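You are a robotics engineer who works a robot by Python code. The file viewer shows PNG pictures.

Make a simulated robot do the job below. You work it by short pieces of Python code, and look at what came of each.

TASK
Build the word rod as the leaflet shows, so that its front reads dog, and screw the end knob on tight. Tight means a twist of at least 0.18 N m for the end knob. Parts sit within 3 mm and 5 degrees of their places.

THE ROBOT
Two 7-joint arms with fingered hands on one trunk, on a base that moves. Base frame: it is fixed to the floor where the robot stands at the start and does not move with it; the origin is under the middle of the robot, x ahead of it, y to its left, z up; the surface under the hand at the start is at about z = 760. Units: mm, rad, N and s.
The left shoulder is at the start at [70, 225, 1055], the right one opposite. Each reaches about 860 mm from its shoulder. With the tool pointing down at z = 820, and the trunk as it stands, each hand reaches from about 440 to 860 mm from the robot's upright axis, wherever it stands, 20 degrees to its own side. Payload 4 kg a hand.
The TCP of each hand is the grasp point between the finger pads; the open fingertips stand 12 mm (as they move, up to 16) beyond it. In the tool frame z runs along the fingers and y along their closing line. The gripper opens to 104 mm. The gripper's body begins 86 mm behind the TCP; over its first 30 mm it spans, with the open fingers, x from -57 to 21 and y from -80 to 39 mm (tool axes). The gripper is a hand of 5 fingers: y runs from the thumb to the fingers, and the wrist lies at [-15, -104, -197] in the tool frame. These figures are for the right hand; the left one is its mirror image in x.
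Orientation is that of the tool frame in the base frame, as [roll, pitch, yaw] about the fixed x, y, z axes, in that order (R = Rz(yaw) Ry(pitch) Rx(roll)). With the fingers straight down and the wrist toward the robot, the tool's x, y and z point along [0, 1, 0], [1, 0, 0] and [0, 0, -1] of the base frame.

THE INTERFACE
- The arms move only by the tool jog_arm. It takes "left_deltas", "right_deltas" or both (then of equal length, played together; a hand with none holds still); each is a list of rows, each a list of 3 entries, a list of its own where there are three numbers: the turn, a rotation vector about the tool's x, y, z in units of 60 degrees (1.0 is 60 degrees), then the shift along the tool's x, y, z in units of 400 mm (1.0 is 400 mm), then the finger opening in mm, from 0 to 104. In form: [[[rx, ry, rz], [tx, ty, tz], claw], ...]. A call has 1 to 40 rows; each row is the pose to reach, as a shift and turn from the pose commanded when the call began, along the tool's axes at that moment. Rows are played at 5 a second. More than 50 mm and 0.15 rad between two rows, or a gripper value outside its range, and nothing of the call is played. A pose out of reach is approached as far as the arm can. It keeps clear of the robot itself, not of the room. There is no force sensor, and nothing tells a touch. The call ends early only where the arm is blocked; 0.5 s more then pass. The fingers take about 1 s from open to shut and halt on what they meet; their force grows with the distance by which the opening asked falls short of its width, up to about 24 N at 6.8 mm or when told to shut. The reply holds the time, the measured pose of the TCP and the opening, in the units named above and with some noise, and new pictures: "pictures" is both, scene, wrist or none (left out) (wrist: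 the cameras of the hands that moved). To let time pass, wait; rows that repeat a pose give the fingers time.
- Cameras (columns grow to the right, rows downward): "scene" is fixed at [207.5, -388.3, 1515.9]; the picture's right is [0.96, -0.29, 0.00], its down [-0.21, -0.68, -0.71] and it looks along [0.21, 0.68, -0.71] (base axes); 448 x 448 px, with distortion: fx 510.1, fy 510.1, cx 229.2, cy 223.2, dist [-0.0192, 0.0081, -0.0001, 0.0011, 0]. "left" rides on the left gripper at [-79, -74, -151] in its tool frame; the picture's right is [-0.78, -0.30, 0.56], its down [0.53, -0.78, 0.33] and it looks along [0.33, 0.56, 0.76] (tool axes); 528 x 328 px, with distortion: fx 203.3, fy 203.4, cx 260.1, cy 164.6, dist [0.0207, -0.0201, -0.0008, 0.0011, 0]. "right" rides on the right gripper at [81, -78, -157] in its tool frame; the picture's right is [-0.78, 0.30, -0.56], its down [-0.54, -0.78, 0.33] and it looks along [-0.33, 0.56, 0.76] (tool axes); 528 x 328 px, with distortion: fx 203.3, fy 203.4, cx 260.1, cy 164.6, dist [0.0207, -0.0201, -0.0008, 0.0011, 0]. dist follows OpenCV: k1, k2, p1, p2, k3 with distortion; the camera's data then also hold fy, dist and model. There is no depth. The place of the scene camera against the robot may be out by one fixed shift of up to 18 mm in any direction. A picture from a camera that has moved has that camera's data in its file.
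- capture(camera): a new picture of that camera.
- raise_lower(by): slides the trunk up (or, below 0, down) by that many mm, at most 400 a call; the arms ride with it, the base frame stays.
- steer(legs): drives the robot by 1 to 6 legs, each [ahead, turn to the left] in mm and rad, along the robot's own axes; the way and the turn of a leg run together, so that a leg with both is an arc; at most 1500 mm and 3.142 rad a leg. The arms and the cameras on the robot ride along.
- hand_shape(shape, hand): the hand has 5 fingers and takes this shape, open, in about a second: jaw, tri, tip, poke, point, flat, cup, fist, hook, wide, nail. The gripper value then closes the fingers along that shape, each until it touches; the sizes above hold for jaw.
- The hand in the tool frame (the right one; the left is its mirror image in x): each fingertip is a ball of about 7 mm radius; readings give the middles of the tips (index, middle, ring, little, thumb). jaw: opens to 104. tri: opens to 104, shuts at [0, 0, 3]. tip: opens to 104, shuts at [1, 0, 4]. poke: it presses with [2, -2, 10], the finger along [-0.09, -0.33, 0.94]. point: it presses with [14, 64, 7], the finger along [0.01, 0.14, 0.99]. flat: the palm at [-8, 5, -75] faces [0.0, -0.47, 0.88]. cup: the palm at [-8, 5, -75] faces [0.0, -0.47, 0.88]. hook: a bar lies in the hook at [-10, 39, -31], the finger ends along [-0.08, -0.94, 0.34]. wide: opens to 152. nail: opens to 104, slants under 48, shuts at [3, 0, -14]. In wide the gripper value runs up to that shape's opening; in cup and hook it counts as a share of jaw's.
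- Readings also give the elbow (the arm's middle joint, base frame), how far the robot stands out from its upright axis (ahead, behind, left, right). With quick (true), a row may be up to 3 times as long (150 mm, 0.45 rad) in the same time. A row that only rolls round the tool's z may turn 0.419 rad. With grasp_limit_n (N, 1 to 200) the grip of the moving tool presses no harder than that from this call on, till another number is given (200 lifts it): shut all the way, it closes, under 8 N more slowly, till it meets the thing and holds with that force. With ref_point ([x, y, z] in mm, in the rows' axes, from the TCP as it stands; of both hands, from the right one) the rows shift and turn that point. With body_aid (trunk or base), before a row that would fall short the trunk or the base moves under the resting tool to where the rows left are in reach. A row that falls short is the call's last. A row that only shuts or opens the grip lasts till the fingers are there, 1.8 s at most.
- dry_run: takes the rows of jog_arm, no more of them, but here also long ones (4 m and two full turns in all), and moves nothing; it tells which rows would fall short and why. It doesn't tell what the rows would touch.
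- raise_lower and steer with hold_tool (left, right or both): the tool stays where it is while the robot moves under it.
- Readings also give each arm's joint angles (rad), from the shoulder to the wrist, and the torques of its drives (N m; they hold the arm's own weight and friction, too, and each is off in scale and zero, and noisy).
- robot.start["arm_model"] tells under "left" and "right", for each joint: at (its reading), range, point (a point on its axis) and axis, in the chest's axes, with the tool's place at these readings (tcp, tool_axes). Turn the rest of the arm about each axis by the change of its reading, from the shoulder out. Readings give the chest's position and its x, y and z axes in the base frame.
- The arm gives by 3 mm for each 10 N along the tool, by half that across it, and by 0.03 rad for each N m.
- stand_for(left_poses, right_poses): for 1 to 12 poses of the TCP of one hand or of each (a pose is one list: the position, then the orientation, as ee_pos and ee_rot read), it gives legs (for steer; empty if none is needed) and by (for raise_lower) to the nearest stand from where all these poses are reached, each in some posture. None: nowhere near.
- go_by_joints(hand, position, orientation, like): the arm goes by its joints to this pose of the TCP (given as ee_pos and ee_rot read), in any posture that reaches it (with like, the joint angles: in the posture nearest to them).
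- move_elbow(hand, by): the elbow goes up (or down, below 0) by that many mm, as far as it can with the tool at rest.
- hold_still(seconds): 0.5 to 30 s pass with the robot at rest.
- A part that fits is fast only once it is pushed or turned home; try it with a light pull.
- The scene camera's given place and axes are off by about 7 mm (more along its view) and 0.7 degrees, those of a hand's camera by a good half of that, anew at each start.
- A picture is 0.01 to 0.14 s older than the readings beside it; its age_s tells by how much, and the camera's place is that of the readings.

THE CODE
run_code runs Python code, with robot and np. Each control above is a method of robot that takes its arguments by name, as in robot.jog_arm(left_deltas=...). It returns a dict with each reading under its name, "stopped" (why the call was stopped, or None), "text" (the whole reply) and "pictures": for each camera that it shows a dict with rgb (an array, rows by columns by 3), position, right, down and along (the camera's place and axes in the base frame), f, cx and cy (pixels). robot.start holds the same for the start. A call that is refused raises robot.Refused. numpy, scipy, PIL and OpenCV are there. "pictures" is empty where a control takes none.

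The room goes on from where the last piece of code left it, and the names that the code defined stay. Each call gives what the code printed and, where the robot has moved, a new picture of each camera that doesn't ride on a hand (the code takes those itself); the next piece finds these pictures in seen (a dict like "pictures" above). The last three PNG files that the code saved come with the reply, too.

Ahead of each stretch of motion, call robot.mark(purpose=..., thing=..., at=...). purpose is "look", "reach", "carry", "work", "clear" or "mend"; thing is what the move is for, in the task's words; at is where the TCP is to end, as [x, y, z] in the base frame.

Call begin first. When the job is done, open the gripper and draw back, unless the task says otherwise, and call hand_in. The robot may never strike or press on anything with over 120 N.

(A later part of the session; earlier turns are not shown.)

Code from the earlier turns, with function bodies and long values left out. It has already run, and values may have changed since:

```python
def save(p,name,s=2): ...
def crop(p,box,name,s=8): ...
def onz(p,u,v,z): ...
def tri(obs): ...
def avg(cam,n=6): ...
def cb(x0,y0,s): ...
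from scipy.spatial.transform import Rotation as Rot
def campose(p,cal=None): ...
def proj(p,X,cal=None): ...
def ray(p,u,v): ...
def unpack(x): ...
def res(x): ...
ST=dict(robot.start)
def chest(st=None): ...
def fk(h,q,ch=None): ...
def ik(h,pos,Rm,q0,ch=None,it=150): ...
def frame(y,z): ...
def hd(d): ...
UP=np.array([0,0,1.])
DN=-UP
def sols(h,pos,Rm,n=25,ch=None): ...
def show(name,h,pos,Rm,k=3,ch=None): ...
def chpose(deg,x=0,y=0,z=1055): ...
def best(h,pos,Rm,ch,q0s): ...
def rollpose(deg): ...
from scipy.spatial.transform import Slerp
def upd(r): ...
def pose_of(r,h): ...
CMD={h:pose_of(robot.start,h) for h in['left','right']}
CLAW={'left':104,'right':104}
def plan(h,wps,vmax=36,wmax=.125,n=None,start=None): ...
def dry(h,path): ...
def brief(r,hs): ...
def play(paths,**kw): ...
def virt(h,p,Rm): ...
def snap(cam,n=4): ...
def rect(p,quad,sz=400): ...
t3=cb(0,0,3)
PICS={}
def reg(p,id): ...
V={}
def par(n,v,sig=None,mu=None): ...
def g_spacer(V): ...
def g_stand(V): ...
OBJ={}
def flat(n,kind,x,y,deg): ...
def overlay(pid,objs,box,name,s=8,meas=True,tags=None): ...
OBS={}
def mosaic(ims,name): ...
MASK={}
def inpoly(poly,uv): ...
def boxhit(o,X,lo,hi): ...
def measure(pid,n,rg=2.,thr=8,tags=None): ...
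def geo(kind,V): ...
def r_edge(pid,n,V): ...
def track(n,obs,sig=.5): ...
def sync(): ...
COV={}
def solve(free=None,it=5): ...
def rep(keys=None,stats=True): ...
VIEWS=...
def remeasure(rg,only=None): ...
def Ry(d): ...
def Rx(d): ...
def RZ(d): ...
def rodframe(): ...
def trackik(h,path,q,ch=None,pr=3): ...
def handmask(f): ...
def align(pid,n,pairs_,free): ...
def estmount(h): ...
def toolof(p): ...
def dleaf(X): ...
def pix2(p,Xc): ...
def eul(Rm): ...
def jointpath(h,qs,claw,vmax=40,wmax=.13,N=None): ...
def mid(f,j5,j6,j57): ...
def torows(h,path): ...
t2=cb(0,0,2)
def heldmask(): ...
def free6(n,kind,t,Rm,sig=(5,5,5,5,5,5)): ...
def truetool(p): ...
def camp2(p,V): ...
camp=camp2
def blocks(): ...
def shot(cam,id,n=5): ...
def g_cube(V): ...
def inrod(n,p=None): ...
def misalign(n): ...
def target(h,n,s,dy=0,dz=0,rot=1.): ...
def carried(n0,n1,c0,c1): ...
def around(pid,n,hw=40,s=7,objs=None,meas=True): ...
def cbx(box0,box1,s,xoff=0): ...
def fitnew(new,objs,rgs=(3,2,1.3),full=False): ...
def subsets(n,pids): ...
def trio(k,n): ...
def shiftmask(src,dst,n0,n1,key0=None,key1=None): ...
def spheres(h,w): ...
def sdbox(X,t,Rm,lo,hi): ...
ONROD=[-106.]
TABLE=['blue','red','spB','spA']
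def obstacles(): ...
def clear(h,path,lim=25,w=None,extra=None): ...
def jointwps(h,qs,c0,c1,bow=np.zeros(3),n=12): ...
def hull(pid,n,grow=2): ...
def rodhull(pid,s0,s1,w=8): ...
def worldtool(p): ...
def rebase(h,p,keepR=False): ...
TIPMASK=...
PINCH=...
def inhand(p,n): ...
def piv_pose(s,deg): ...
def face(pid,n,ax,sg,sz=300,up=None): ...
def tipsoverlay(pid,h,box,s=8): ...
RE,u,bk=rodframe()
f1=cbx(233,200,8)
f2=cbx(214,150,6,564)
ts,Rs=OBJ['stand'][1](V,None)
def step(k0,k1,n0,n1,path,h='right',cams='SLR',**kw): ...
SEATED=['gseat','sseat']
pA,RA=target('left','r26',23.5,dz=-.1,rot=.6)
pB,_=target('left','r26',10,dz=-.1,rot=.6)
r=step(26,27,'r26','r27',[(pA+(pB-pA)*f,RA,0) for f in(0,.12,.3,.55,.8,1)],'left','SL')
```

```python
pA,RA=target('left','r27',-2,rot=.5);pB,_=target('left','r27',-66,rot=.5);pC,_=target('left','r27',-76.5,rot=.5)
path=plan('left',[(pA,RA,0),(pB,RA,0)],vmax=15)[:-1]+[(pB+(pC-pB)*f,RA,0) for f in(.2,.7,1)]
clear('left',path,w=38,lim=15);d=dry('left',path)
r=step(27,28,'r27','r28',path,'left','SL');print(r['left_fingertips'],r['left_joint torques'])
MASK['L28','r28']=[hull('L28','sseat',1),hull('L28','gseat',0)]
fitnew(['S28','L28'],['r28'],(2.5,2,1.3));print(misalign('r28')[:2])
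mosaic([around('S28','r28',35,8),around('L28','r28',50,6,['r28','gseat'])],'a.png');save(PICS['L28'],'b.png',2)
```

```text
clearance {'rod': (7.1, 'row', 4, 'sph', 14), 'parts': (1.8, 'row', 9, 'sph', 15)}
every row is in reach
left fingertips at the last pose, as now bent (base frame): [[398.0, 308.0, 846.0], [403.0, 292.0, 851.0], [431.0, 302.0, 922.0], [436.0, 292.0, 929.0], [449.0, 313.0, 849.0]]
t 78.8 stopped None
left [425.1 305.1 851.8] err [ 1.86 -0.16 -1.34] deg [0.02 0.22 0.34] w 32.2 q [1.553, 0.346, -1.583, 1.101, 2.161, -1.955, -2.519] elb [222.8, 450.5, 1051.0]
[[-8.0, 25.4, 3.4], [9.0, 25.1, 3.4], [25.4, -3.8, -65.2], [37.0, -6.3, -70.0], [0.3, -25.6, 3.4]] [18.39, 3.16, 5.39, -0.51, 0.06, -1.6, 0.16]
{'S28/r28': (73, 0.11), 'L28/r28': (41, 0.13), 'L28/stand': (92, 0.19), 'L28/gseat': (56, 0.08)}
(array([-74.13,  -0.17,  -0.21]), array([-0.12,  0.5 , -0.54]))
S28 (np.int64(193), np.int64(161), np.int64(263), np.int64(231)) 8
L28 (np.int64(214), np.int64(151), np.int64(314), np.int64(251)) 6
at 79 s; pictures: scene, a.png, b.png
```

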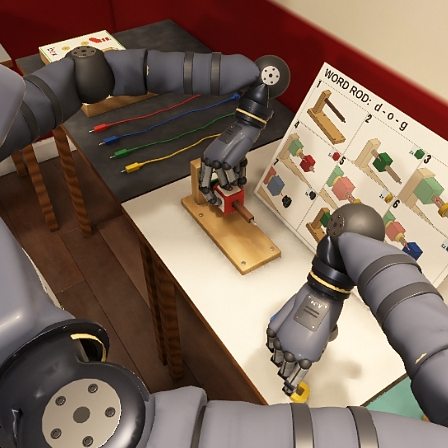

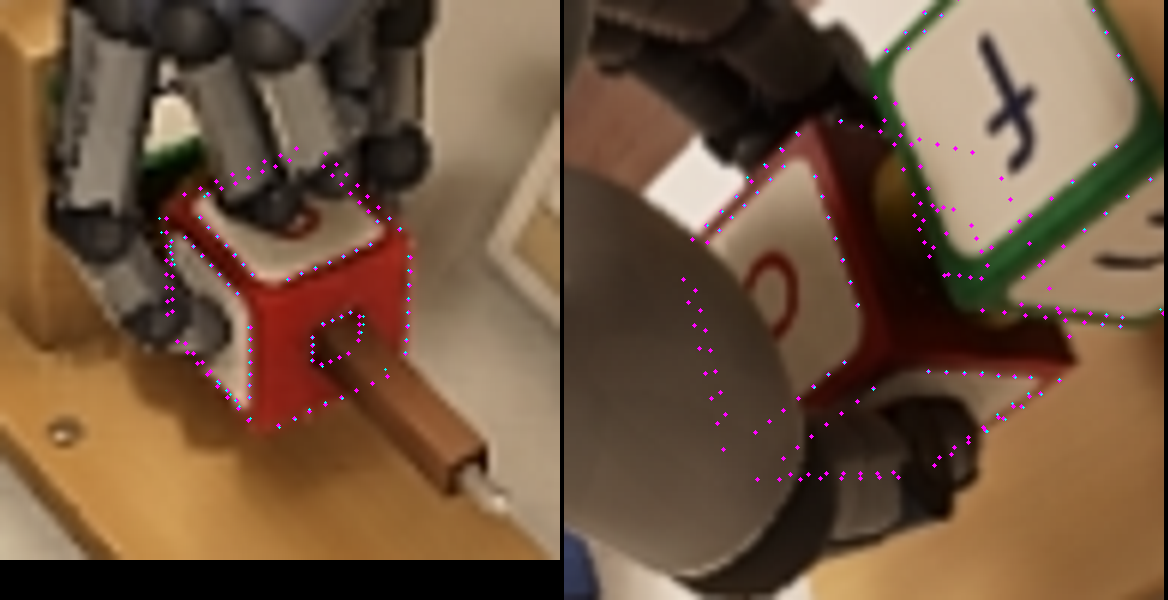

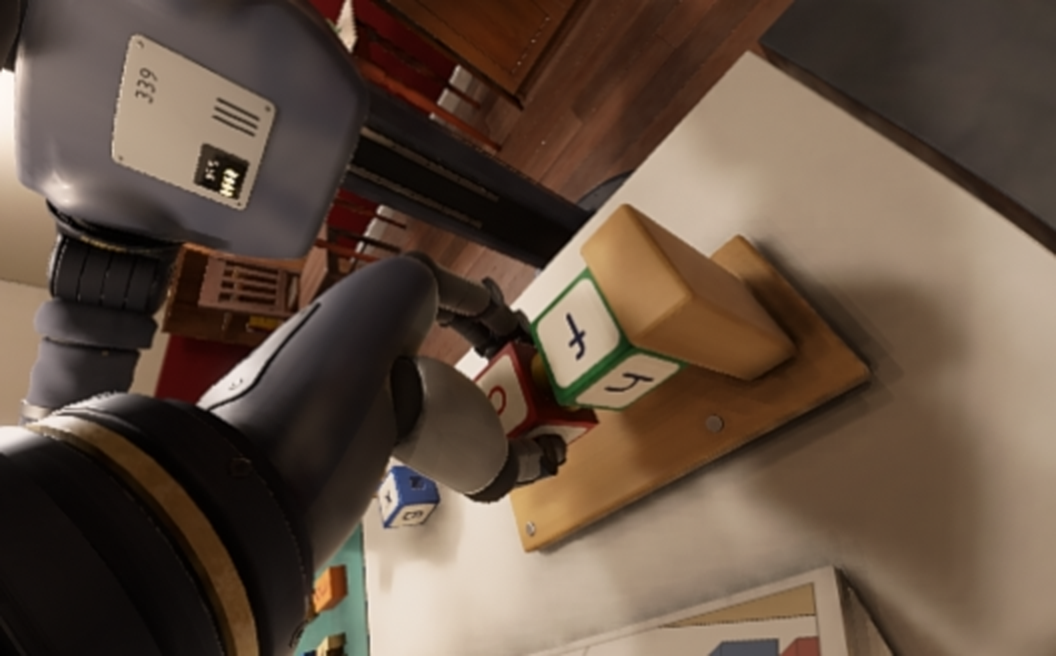

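```python
ONROD[0]=-53;free6('rseat','cube',*OBJ['r28'][1](V,None),(1,1,1,.5,.5,.5));SEATED.append('rseat')
p0,R0_=CMD['left'];park=np.array([395,430,990.]);Rp=frame(hd(-55),DN)
robot.mark(purpose='clear',thing='red letter cube',at=park.tolist())
CLAW['left']=55
pl=[(p0,R0_,55)]+plan('left',[(p0+UP*45,R0_,55),(p0+UP*95-u*25,Slerp([0,1],Rot.from_matrix([R0_,Rp]))(.2).as_matrix(),55),(park,Rp,55)],vmax=30)
clear('left',pl[3:]);d=dry('left',pl)
r=play({'left':pl})
spB=np.r_[V['spB'][:2],V['tz'][0]];Rb=frame(hd(V['spB'][2]-90),DN);gp=spB+UP*11+Rb[:,1]*1.
robot.mark(purpose='reach',thing='second spacer',at=gp.round().tolist())
r=play({'right':plan('right',[(gp+UP*22,Rb,50),(gp,Rb,50)],vmax=14)});print(r['right_fingertips'],r['right_joint torques'])
trio(29,None);MASK['R29']=TIPMASK;VIEWS['R29']=['spB','blue'];fitnew(['R29'],[],(2.5,2,1.3))
t,Rm=worldtool(PICS['R29']);print('spacer in tool',Rm.T@(OBJ['spB'][1](V,None)[0]-t),'tcp z',t[2]-V['tz'][0])
overlay('R29',['spB'],(190,130,350,290),'a.png',5);overlay('L29',['stand','rseat','gseat'],(0,0,528,328),'b.png',2);
```

```text
clearance {}
every row is in reach
left fingertips at the last pose, as now bent (base frame): [[403.0, 407.0, 985.0], [417.0, 417.0, 985.0], [414.0, 449.0, 1055.0], [422.0, 458.0, 1059.0], [381.0, 453.0, 986.0]]
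t 84.1 stopped None
left [396.7 431.8 989. ] err [ 1.7  1.8 -1. ] deg [0.04 0.1  0.24] w 55.1 q [1.922, 0.939, -1.684, 1.501, 2.238, -1.311, -0.836] elb [45.9, 546.9, 1128.7]
t 86.0 stopped None
right [426.1 -64.  773.2] err [-0.26  0.81  1.03] deg [-0.16 -0.07  0.14] w 51.3 q [1.503, 0.853, -1.758, 1.918, -1.194, 1.772, 0.908] elb [464.8, -292.5, 1034.8]
[[-0.2, 32.4, 4.3], [-9.5, -3.4, -47.0], [-25.0, -6.7, -55.9], [-37.0, -8.0, -62.0], [0.5, -34.3, 3.5]] [14.17, 0.56, 6.25, 0.71, 0.46, 0.49, 0.15]
{'R29/spB': (53, 0.18), 'R29/blue': (15, 0.68)}
spacer in tool [-1.39 -0.02  8.63] tcp z 14.125654039185974
at 86 s; pictures: scene, a.png, b.png
```

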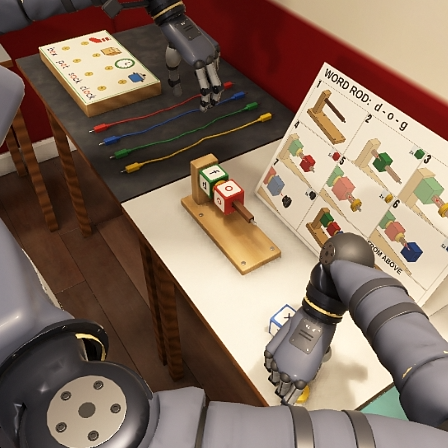

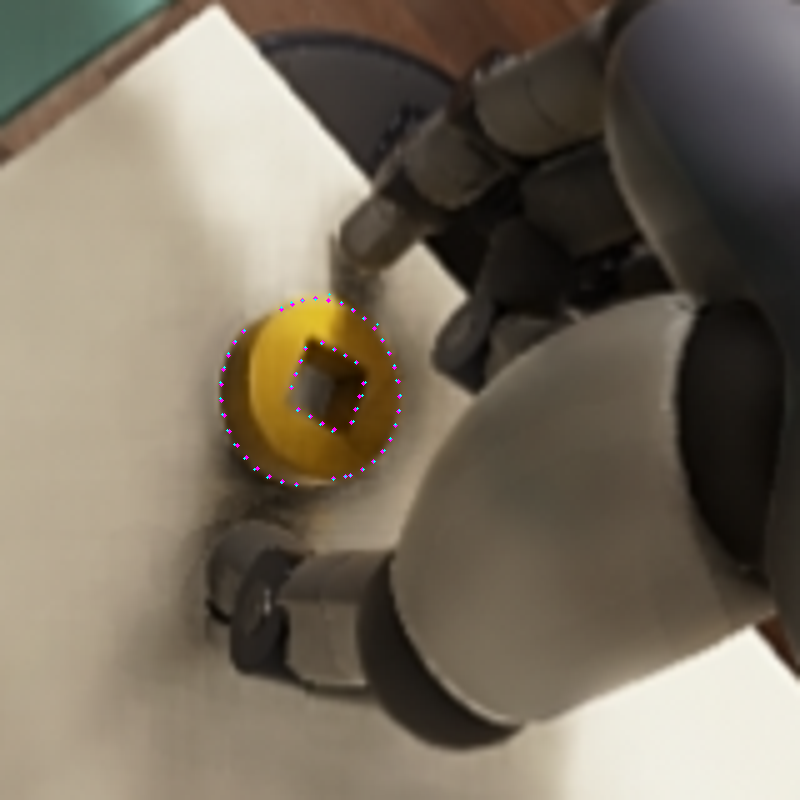

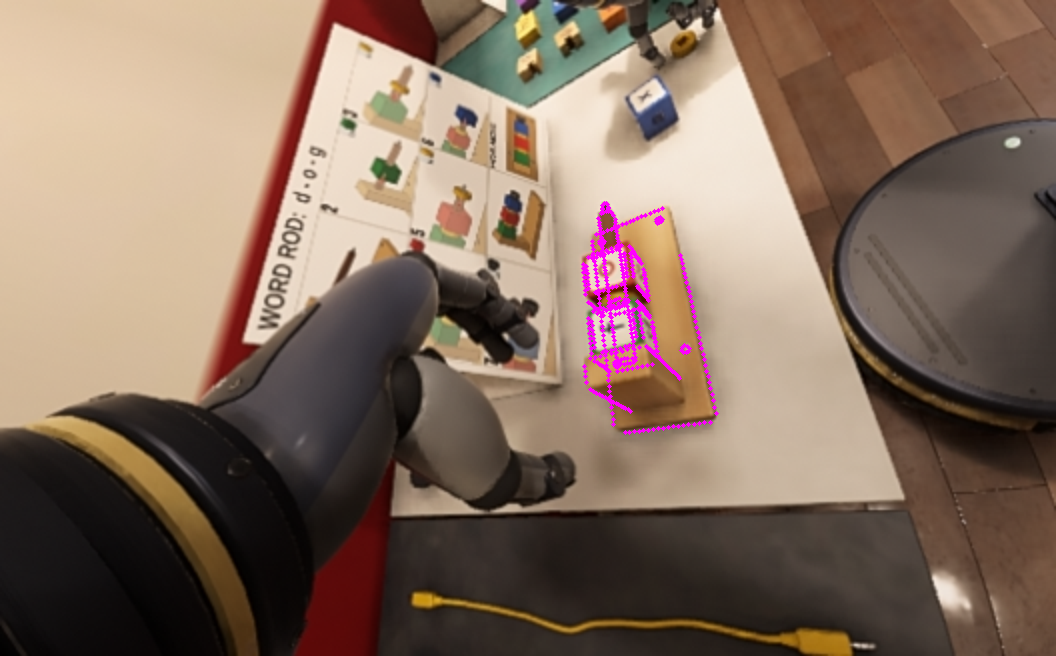

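```python
VIEWS['R29']=['spB'];OBS.pop(('R29','blue'),None)
g2=gp-UP*1.4-Rb[:,0]*.4
r=play({'right':[(g2,Rb,42),(g2,Rb,0)]},grasp_limit_n=12);print(r['right_fingertips'])
RE,u,bk=rodframe()
robot.mark(purpose='carry',thing='second spacer',at=(RE-47*u).round().tolist())
r=play({'right':[(g2+UP*z,Rb,0) for z in(3,10,22,36,45)]});print(r['right_fingertips'])
R30=shot('right','R30');t,Rm=worldtool(R30);free6('s30','spacer',t+Rm@[-1,0,6.2],Rm)
MASK['R30']=PINCH;VIEWS['R30']=['s30'];fitnew(['R30'],['s30'],(2.5,2,1.3))
th,Rh=inhand(R30,'s30');print(th,np.degrees(Rot.from_matrix(Rh).as_rotvec()))
mosaic([overlay('R14',[],(210,150,310,270),None,6),overlay('R30',['s30'],(210,150,310,270),None,6)],'a.png')
TABLE.remove('spB')
```

```text
t 88.1 stopped None
right [425.9 -63.7 773. ] err [-0.24  0.78  2.23] deg [-0.16 -0.07  0.14] w 27.9 q [1.501, 0.852, -1.758, 1.918, -1.194, 1.77, 0.908] elb [464.2, -293.4, 1037.9]
[[0.1, 18.6, 3.7], [-8.2, -3.0, -53.0], [-25.1, -7.4, -61.3], [-36.3, -7.1, -67.2], [0.5, -23.4, 3.6]]
t 89.6 stopped None
right [426.  -66.4 816. ] err [-0.14 -1.92  0.23] deg [-0.12 -0.13  0.02] w 25.7 q [1.574, 0.874, -1.705, 1.951, -1.107, 1.845, 0.948] elb [464.5, -299.3, 1053.6]
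[[0.1, 18.6, 3.7], [-8.4, -2.6, -57.8], [-24.9, -5.8, -64.4], [-36.0, -6.2, -69.3], [-0.3, -22.5, 3.2]]
{'R30/s30': (48, 0.11)}
[-0.2  -0.64  7.07] [ 0.31 -0.81  0.12]
at 90 s; pictures: scene, a.png
```

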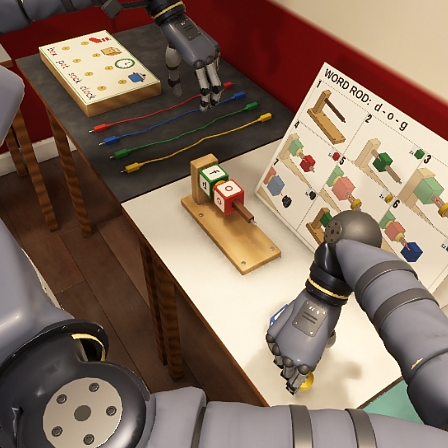

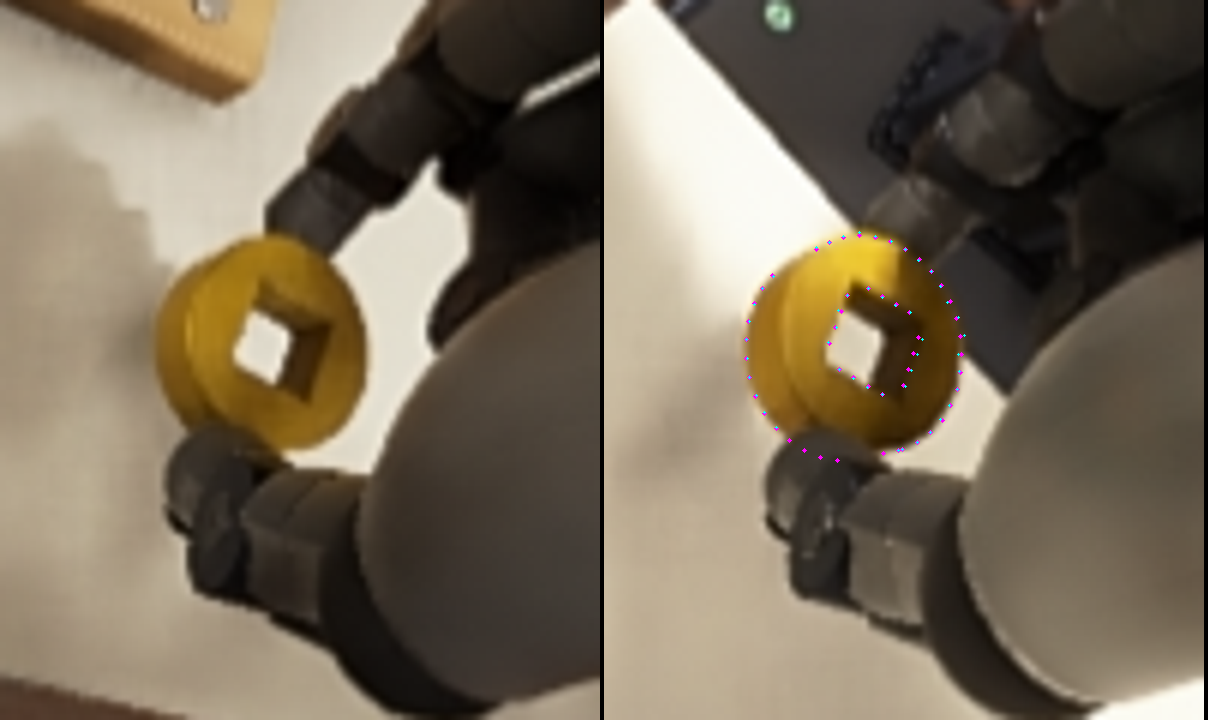

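```python
Rt=rollpose(90)@Rh.T;th=np.array([-.2,-.6,6.5]);pt=RE+22*u-Rt@th
q=np.array(ST['right_joint angles']);qd,e,pp=ik('right',pt+u*30+UP*8,Rt,[1.3,.9,-1.55,1.95,-1.35,.7,-.6]);print(qd,pp[3])
wps=jointwps('right',[q,qd],0,0,UP*55);wps=wps[:-2]+[(pt+u*26+UP*8,Rt,0),(pt,Rt,0)]
pa=plan('right',wps,vmax=28);print(len(pa));o=clear('right',pa[:-3],w=30,extra=[[0,0,6,17]]);d=dry('right',pa)
if 'every row' in d['text'] and min([v[0] for v in o.values()]+[99])>10:
    r=play({'right':pa});print(r['right_fingertips'])
    trio(31,None);t,Rm=worldtool(PICS['R31']);free6('s31','spacer',t+Rm@th,Rm@Rh)
    mosaic([around('S31','s31',30,10),around('L31','s31',25,12)],'a.png');overlay('R31',['s31','stand','rseat'],(160,100,310,260),'b.png',6)
```

```text
[ 1.27  0.95 -1.51  1.96 -1.29  0.66 -0.66] [ 445.7  -324.73  995.82]
20
clearance {'blue': (12.3, 'row', 5, 'sph', 23)}
every row is in reach
right fingertips at the last pose, as now bent (base frame): [[456.0, 206.0, 828.0], [465.0, 145.0, 851.0], [450.0, 134.0, 855.0], [440.0, 127.0, 855.0], [456.0, 206.0, 870.0]]
t 93.9 stopped None
right [457.5 199.9 849.5] err [-0.02 -1.39  1.46] deg [-0.04 -0.07  0.28] w 27.3 q [1.129, 0.846, -1.346, 1.934, -1.456, 0.728, -0.55] elb [449.0, -301.5, 961.4]
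[[0.1, 18.6, 3.7], [-8.4, -2.6, -57.8], [-24.9, -5.4, -65.0], [-36.0, -6.2, -69.3], [-0.3, -22.5, 3.2]]
S31 (np.int64(228), np.int64(196), np.int64(288), np.int64(256)) 10
L31 (np.int64(275), np.int64(73), np.int64(325), np.int64(123)) 12
at 94 s; pictures: scene, a.png, b.png
```

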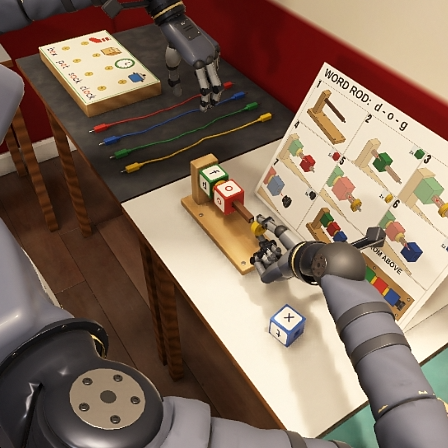

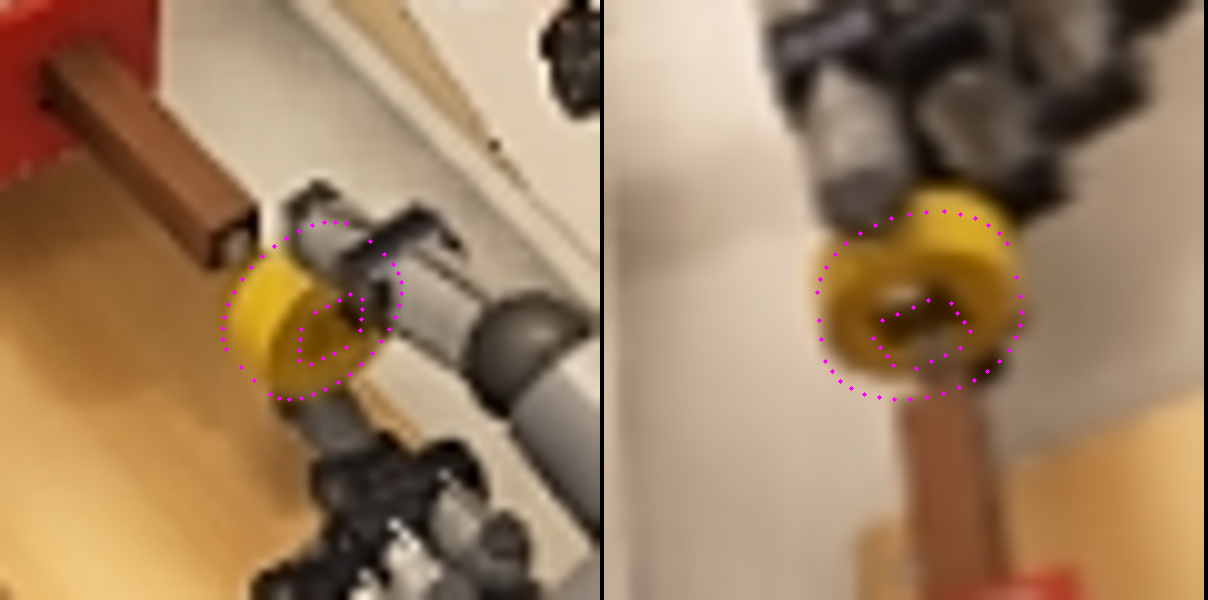

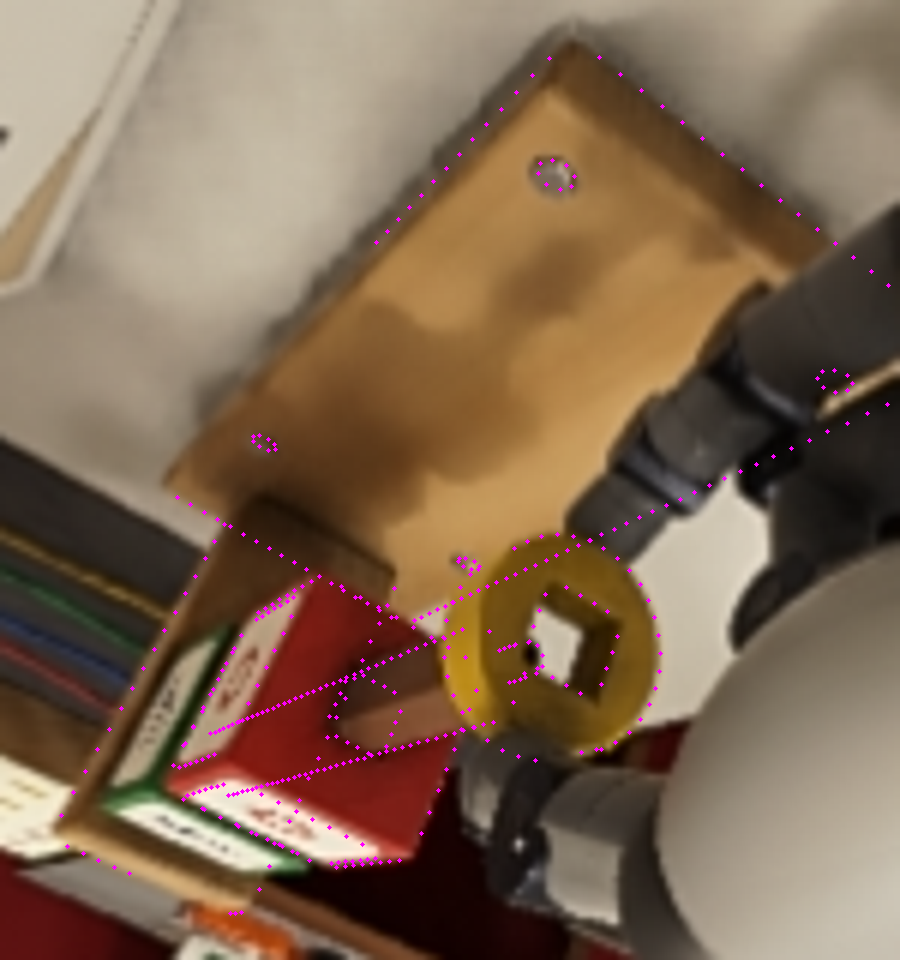

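```python
f1=cbx(228,196,10);f2=cbx(275,73,12,604)
MASK['S31']=[[f1(*q) for q in[(280,235),(280,185),(340,175),(470,215),(600,300),(600,400),(450,380),(370,335),(335,290),(300,270)]]]
MASK['L31']=[[f2(*q) for q in[(810,235),(760,0),(1200,0),(1080,220),(1020,235),(980,185),(915,185),(900,235),(850,250)]],[t2(*q) for q in[(0,420),(200,400),(400,245),(500,265),(545,340),(500,400),(580,455),(570,505),(480,515),(400,470),(300,656),(0,656)]]]
MASK['R31']=PINCH
for pid in['L31','R31']:
    MASK[pid,'stand']=[hull(pid,x,2) for x in['gseat','rseat','s31']];MASK[pid,'rseat']=[rodhull(pid,-53,-5),hull(pid,'s31',1)]
MASK['L31','rseat']=[hull('L31','gseat',1)];MASK['L31','s31']=[rodhull('L31',-45,8,7)]
VIEWS.update({'S31':['s31','rseat'],'L31':['stand','rseat','blue'],'R31':['s31','stand','rseat']});MASK['S31','rseat']=[rodhull('S31',-53,-5)]
fitnew(['L31'],[],(4,3,2));VIEWS['L31'].append('s31')
fitnew(['S31','L31','R31'],['s31','rseat'],(2.5,2,1.3),True);print(misalign('s31')[:2],misalign('rseat')[:2]);subsets('s31',['S31','L31','R31'])
mosaic([around('S31','s31',25,8),around('L31','s31',25,8,['s31','stand']),around('R31','s31',33,6)],'a.png')
```

```text
{'L31/stand': (129, 0.13), 'L31/rseat': (81, 0.19), 'L31/blue': (67, 0.18)}
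{'L31/stand': (130, 0.15), 'L31/rseat': (78, 0.22), 'L31/blue': (65, 0.17), 'S31/s31': (33, 0.19), 'S31/rseat': (98, 0.11), 'L31/s31': (37, 0.2), 'R31/s31': (49, 0.15), 'R31/stand': (66, 0.14), 'R31/rseat': (51, 0.15)}
(array([22.81,  1.38,  1.75]), array([-0.96, -0.1 ,  0.24])) (array([-73.58,  -0.36,  -0.3 ]), array([ 0.15,  0.12, -0.8 ]))
without S31 (array([22.7 ,  1.3 ,  1.71]), array([-0.86,  0.21,  0.5 ]))
without L31 (array([22.85,  1.45,  1.77]), array([-0.11,  0.19, -0.11]))
without R31 (array([22.86,  1.31,  1.87]), array([-5.63, -1.64,  0.82]))
S31 (np.int64(234), np.int64(201), np.int64(284), np.int64(251)) 8
L31 (np.int64(275), np.int64(71), np.int64(325), np.int64(121)) 8
R31 (np.int64(218), np.int64(174), np.int64(284), np.int64(240)) 6
at 94 s; pictures: a.png
```

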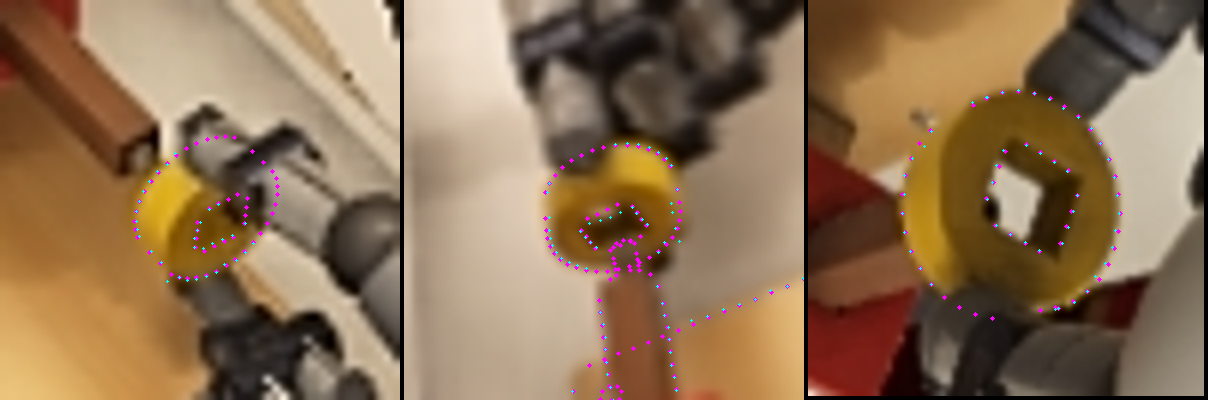

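```python
VIEWS['S31']=['s31'];TABLE=['blue']
pA,RA=target('right','s31',19,rot=.5);pB,_=target('right','s31',8,rot=.5)
r=step(31,32,'s31','s32',[(pA+(pB-pA)*f,RA,0) for f in(0,.45,.85,1)])
MASK['L32']=MASK['L32'][:1]+MASK['L31'][1:];MASK['L32','rseat']=MASK['L31','rseat'];V['pp_L32'][:]=V['pp_L31']
fitnew(['S32','L32','R32'],['s32'],(2.5,2,1.3));print(misalign('s32')[:2]);subsets('s32',['S32','L32','R32'])
mosaic([around('S32','s32',25,8),around('L32','s32',25,8,['s32','stand']),around('R32','s32',33,6)],'a.png')
```

```text
t 95.2 stopped None
right [450.5 216.1 847.1] err [-1.62  0.95  0.82] deg [ 0.03 -0.32  0.28] w 27.3 q [1.134, 0.805, -1.36, 1.927, -1.513, 0.71, -0.499] elb [451.9, -287.7, 956.0]
{'S32/s32': (34, 0.13), 'L32/stand': (124, 0.16), 'L32/rseat': (79, 0.22), 'L32/blue': (59, 0.2), 'L32/s32': (34, 0.14), 'R32/s32': (48, 0.17), 'R32/stand': (68, 0.16), 'R32/rseat': (50, 0.16)}
(array([ 7.31, -0.13, -0.2 ]), array([ 0.16,  0.44, -0.41]))
without S32 (array([ 7.3 , -0.15, -0.19]), array([0.6 , 0.88, 0.16]))
without L32 (array([ 7.27, -0.1 , -0.24]), array([-0.21,  0.22, -0.47]))
without R32 (array([ 7.4 , -0.26, -0.12]), array([-1.57,  0.08, -0.89]))
S32 (np.int64(228), np.int64(197), np.int64(278), np.int64(247)) 8
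L32 (np.int64(277), np.int64(78), np.int64(327), np.int64(128)) 8
R32 (np.int64(218), np.int64(174), np.int64(284), np.int64(240)) 6
at 95 s; pictures: scene, a.png
```

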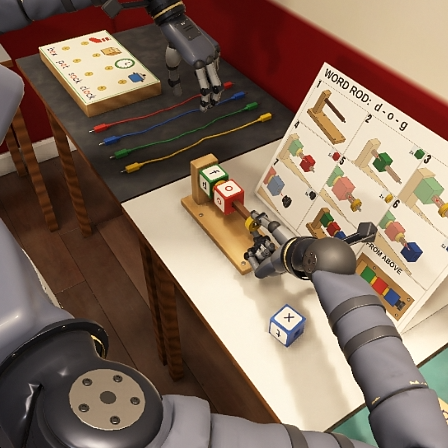

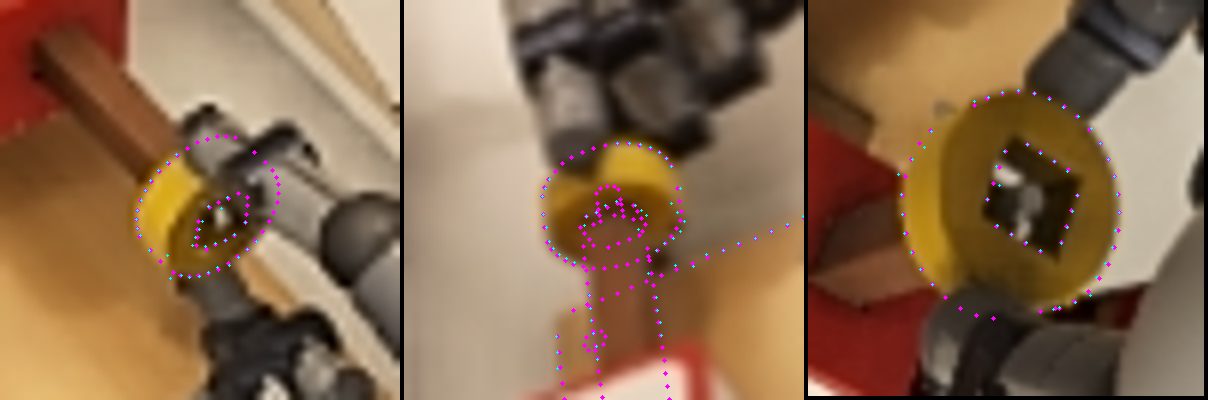

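```python
pA,RA=target('right','s32',5.5,dy=-.1,rot=0);pB,_=target('right','s32',-3,dy=-.1,rot=0)
r=step(32,33,'s32','s33',[(pA+(pB-pA)*f,RA,0) for f in(0,.25,.5,.75,1)])
MASK['L33']=MASK['L33'][:1]+MASK['L31'][1:];MASK['L33','rseat']=MASK['L31','rseat'];V['pp_L33'][:]=V['pp_L31']
fitnew(['S33','L33','R33'],['s33'],(3,2.5,2,1.3));print(misalign('s33')[:2],inhand(PICS['R33'],'s33')[0],r['right_joint torques'])
mosaic([around('S33','s33',25,8),around('L33','s33',25,8,['s33','stand']),around('R33','s33',33,6)],'a.png')
```

```text
t 96.6 stopped None
right [449.8 226.  846.3] err [ 0.49  0.93 -0.18] deg [ 0.02 -0.27  0.28] w 27.4 q [1.14, 0.777, -1.365, 1.916, -1.534, 0.709, -0.475] elb [456.3, -275.7, 957.8]
{'S33/s33': (32, 0.14), 'L33/stand': (115, 0.16), 'L33/rseat': (77, 0.19), 'L33/blue': (62, 0.16), 'L33/s33': (20, 0.21), 'R33/s33': (48, 0.24), 'R33/stand': (73, 0.15), 'R33/rseat': (53, 0.16)}
(array([-2.27,  0.24, -0.1 ]), array([-2.28,  2.84,  1.54])) [ 0.72 -1.46  5.17] [15.46, 1.98, 7.2, 1.72, 0.07, -0.77, 0.15]
S33 (np.int64(225), np.int64(193), np.int64(275), np.int64(243)) 8
L33 (np.int64(277), np.int64(82), np.int64(327), np.int64(132)) 8
R33 (np.int64(218), np.int64(174), np.int64(284), np.int64(240)) 6
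at 97 s; pictures: scene, a.png
```

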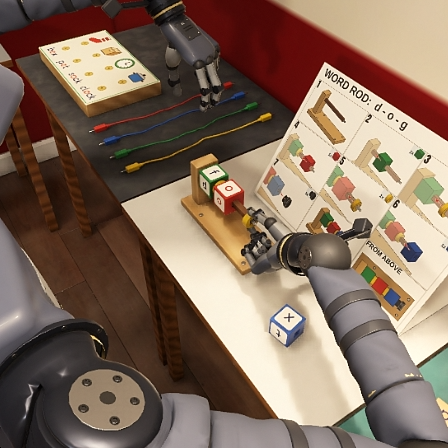

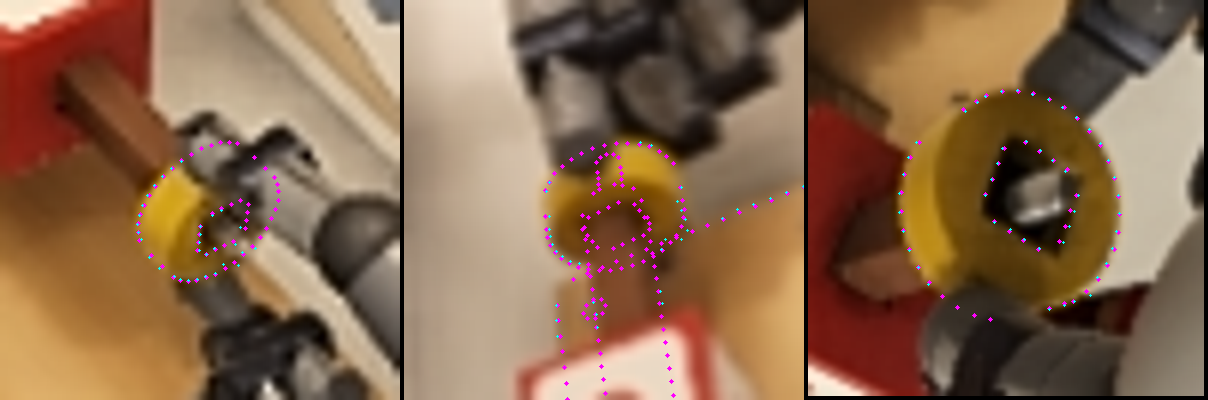

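```python
RE,u,bk=rodframe();p0,R0_=CMD['right'];piv=p0+R0_@[0,0,3.6]-bk*.2;s0=misalign('s33')[0][0]
seq=[(-5,0),(-10,-1),(-16,-5),(-23,-9),(-31,-13),(-39,-16),(-44.5,-16),(-48.8,-16)]
pa=[piv_pose(*x) for x in seq];d=dry('right',pa)
r=play({'right':pa});print(r['right_fingertips'],r['right_joint torques'])
trio(34,None);ts,Rs=OBJ['stand'][1](V,None);free6('s34','spacer',ts-u*47,Rs@misalign('s33')[2])
mosaic([around('S34','s34',25,8),around('L34','s34',25,8),around('R34','s34',40,5)],'a.png')
```

```text
every row is in reach
right fingertips at the last pose, as now bent (base frame): [[435.0, 275.0, 827.0], [426.0, 213.0, 849.0], [409.0, 206.0, 851.0], [397.0, 201.0, 853.0], [434.0, 274.0, 869.0]]
t 98.6 stopped None
right [435.9 269.9 847.4] err [0.62 0.49 0.92] deg [-0.4  -0.25 -0.17] w 27.8 q [1.124, 0.632, -1.398, 2.026, -2.21, 0.756, 0.332] elb [459.3, -233.9, 939.9]
[[0.1, 19.2, 3.2], [-8.4, -2.6, -57.8], [-25.1, -4.2, -65.5], [-37.3, -6.3, -70.4], [-0.3, -22.5, 3.2]] [14.57, 0.48, 7.88, 2.0, -0.38, -1.01, 0.14]
S34 (np.int64(211), np.int64(179), np.int64(261), np.int64(229)) 8
L34 (np.int64(280), np.int64(102), np.int64(330), np.int64(152)) 8
R34 (np.int64(212), np.int64(167), np.int64(292), np.int64(247)) 5
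at 99 s; pictures: scene, a.png
```

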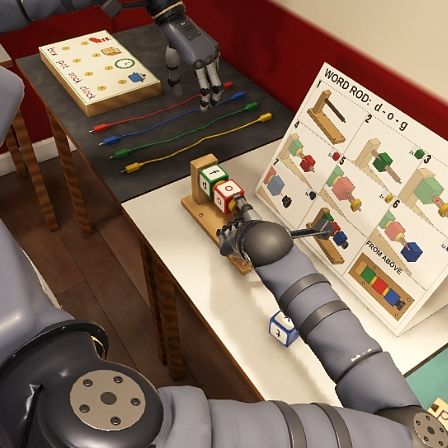

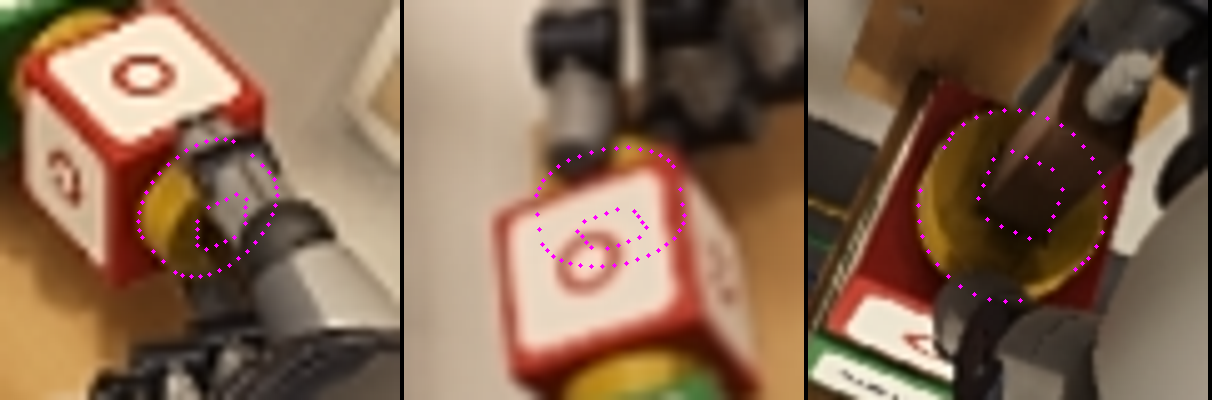

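```python
ONROD[0]=-41;free6('sseat2','spacer',*OBJ['s34'][1](V,None),(1,1,1,.5,.15,.15));SEATED.append('sseat2')
p0,R0_=CMD['right'];back=p0-bk*38+u*55+UP*14;CLAW['right']=52
pa=[(p0,R0_,52)]+plan('right',[(p0-bk*12+u*20,R0_,52),(back,R0_,52)],vmax=26);clear('right',pa[2:],w=45,extra=[[-9,-2,-50,8]])
robot.mark(purpose='clear',thing='second spacer',at=back.round().tolist())
r=play({'right':pa})
Bc=np.r_[V['blue'][:2],V['tz'][0]+21];Rbl=frame(hd(V['blue'][2]-90),DN);gp=Bc+UP*5
q=np.array(ST['right_joint angles']);qd,e,pp=ik('right',gp+UP*62,Rbl,[1.6,.5,-1.9,1.6,-1.0,1.7,.8]);print(qd,e,pp[3])
wps=jointwps('right',[q,qd],52,60,UP*28);wps[-1]=(gp+UP*62,Rbl,60)
pa=plan('right',wps,vmax=30);print(len(pa));o=clear('right',pa);d=dry('right',pa)
robot.mark(purpose='reach',thing='blue letter cube',at=gp.round().tolist())
if 'every row' in d['text'] and min([v[0] for v in o.values()]+[99])>10:
    r=play({'right':pa});r=upd(robot.hand_shape(shape='tri',hand='right'));CLAW['right']=104
    trio(35,None);overlay('R35',['blue','stand'],(0,0,528,328),'a.png',3);crop(PICS['S35'],(180,140,290,250),'b.png',8)
```

```text
clearance {'rod': (18.0, 'row', 0, 'sph', 0), 'plate': (16.9, 'row', 0, 'sph', 5), 'parts': (16.1, 'row', 0, 'sph', 1)}
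t 100.9 stopped None
right [414.3 208.4 861.9] err [0.37 2.33 1.42] deg [-0.34 -0.2   0.06] w 51.8 q [1.103, 0.824, -1.382, 2.243, -2.22, 0.764, 0.368] elb [449.2, -295.3, 955.5]
[ 1.74  0.55 -1.85  1.62 -0.9   1.75  0.98] 9.238105186923481e-07 [ 484.65 -196.55 1102.64]
17
clearance {'rod': (4.4, 'row', 3, 'sph', 14), 'plate': (6.0, 'row', 4, 'sph', 0), 'table': (6.4, 'row', 7, 'sph', 0), 'blue': (-10.9, 'row', 12, 'sph', 0)}
every row is in reach
right fingertips at the last pose, as now bent (base frame): [[420.0, 29.0, 845.0], [449.0, 53.0, 896.0], [444.0, 70.0, 905.0], [439.0, 80.0, 911.0], [479.0, 60.0, 847.0]]
at 101 s; pictures: scene
```

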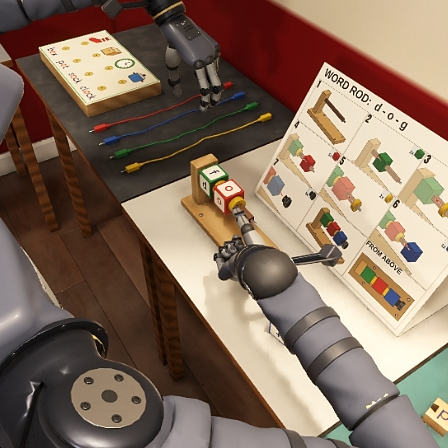

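```python
p0,R0_=CMD['right'];sl=Slerp([0,1],Rot.from_matrix([R0_,Rbl]))
wps=[(np.array([420,150,878.]),sl(.3).as_matrix(),54),(np.array([438,80,872.]),sl(.72).as_matrix(),58),(gp+UP*62,Rbl,60)]
pa=plan('right',wps,vmax=30);print(len(pa));o=clear('right',pa);d=dry('right',pa);trackik('right',pa,np.array(ST['right_joint angles']),pr=4)
if 'every row' in d['text'] and min([v[0] for v in o.values()]+[99])>10:
    r=play({'right':pa});r=upd(robot.hand_shape(shape='tri',hand='right'));CLAW['right']=104
    trio(35,None);overlay('R35',['blue','stand'],(0,0,528,328),'a.png',3);crop(PICS['S35'],(180,140,290,250),'b.png',8)
```

```text
17
clearance {'rod': (22.5, 'row', 0, 'sph', 0)}
every row is in reach
right fingertips at the last pose, as now bent (base frame): [[420.0, 29.0, 845.0], [449.0, 53.0, 896.0], [444.0, 70.0, 905.0], [439.0, 80.0, 911.0], [479.0, 60.0, 847.0]]
0 [ 1.11  0.83 -1.38  2.25 -2.2   0.78  0.38] 0.000 [ 448. -296.  957.] [394.   9. 972.]
4 [ 1.32  0.81 -1.32  2.28 -1.82  1.21  0.64] 0.000 [ 466. -281. 1003.] [ 394.   17. 1051.]
8 [ 1.46  0.73 -1.33  2.11 -1.47  1.54  0.84] 0.000 [ 478. -254. 1033.] [ 427.   47. 1091.]
12 [ 1.51  0.64 -1.4   1.85 -1.21  1.79  1.01] 0.000 [ 484. -224. 1044.] [ 484.   83. 1087.]
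16 [ 1.48  0.57 -1.48  1.62 -1.07  1.94  1.12] 0.000 [ 486. -202. 1035.] [ 535.  105. 1046.]
t 104.5 stopped None
right [448.3  43.7 847.9] err [-1.14  0.88 -1.18] deg [-0.29 -0.32  0.09] w 58.6 q [1.641, 0.562, -1.689, 1.621, -0.967, 1.834, 1.054] elb [492.7, -197.7, 1069.5]
at 107 s; pictures: scene, a.png, b.png
```

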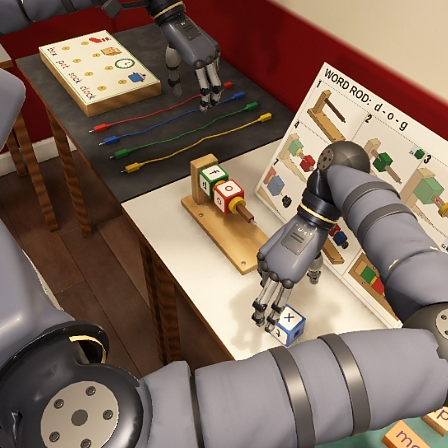

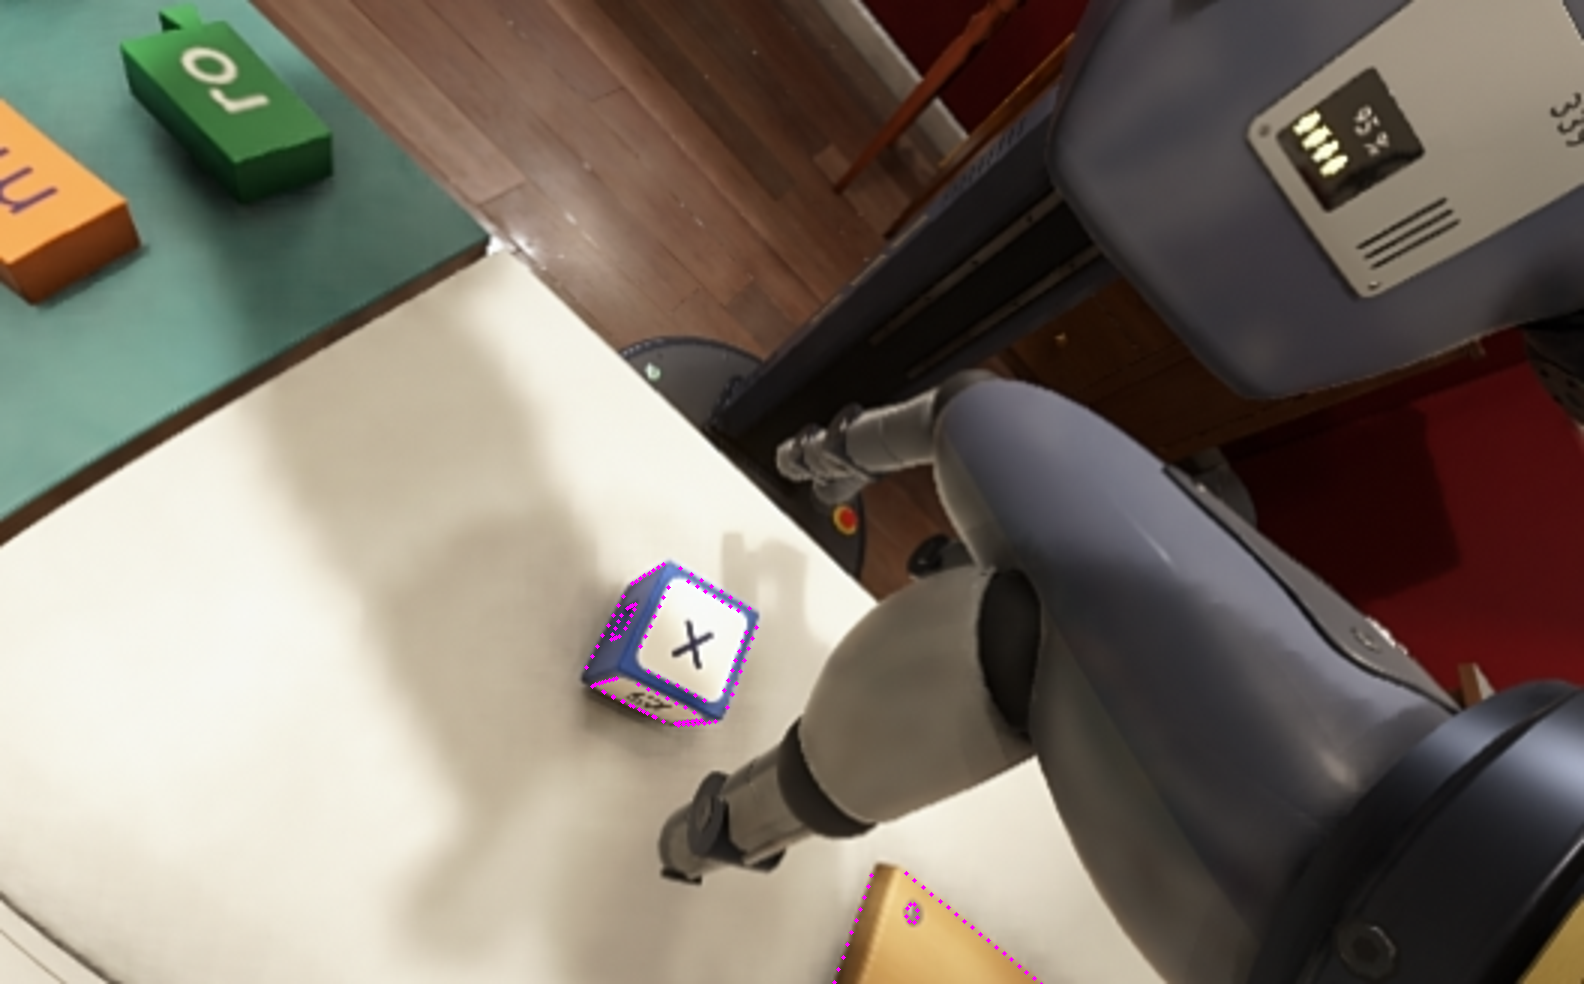

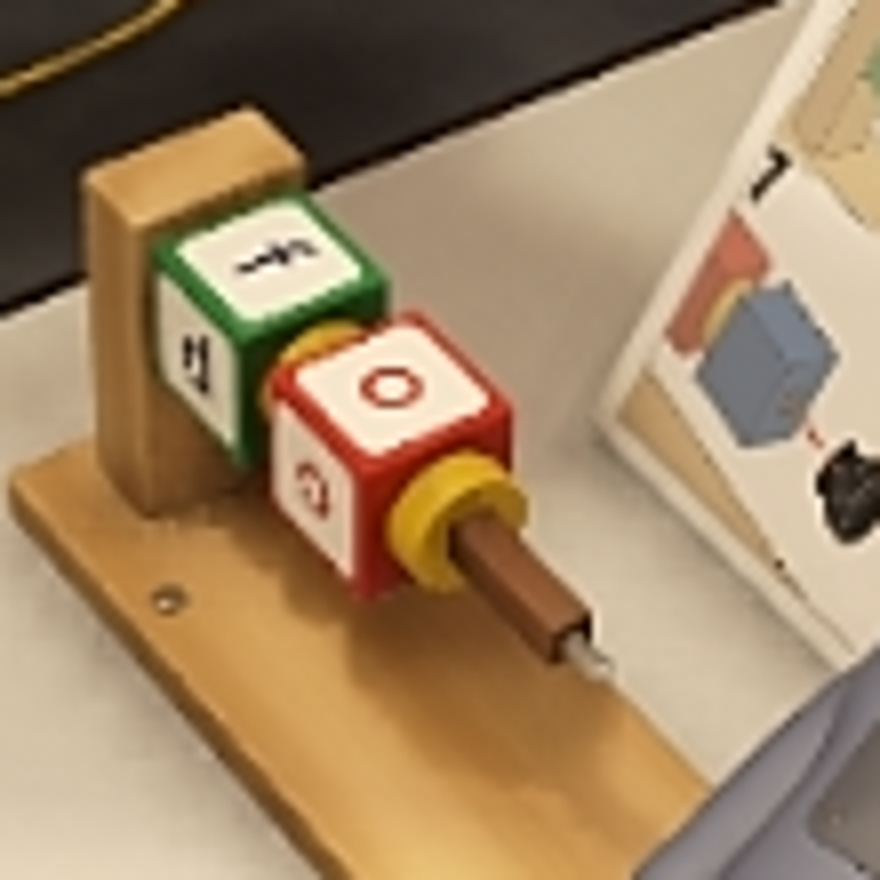

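```python
MASK['R35']=[[t3(*q) for q in[(770,440),(860,400),(960,365),(1584,670),(1584,984),(1150,984),(1020,770),(870,850),(680,895),(650,850),(700,765),(790,720),(820,600),(800,500)]]]
VIEWS['R35']=['blue','stand'];fitnew(['R35'],[],(2.5,2,1.3))
mosaic([face(p_,'blue',1,1)[::-1,::-1] for p_ in['R35','R1','L28','L22']],'a.png')
rebase('right',PICS['R35'],True)
```

```text
{'R35/blue': (87, 0.11), 'R35/stand': (31, 0.13)}
rebase [-0.49  1.35 -0.2 ] [-0.13 -0.33 -0.02]
at 107 s; pictures: a.png
```

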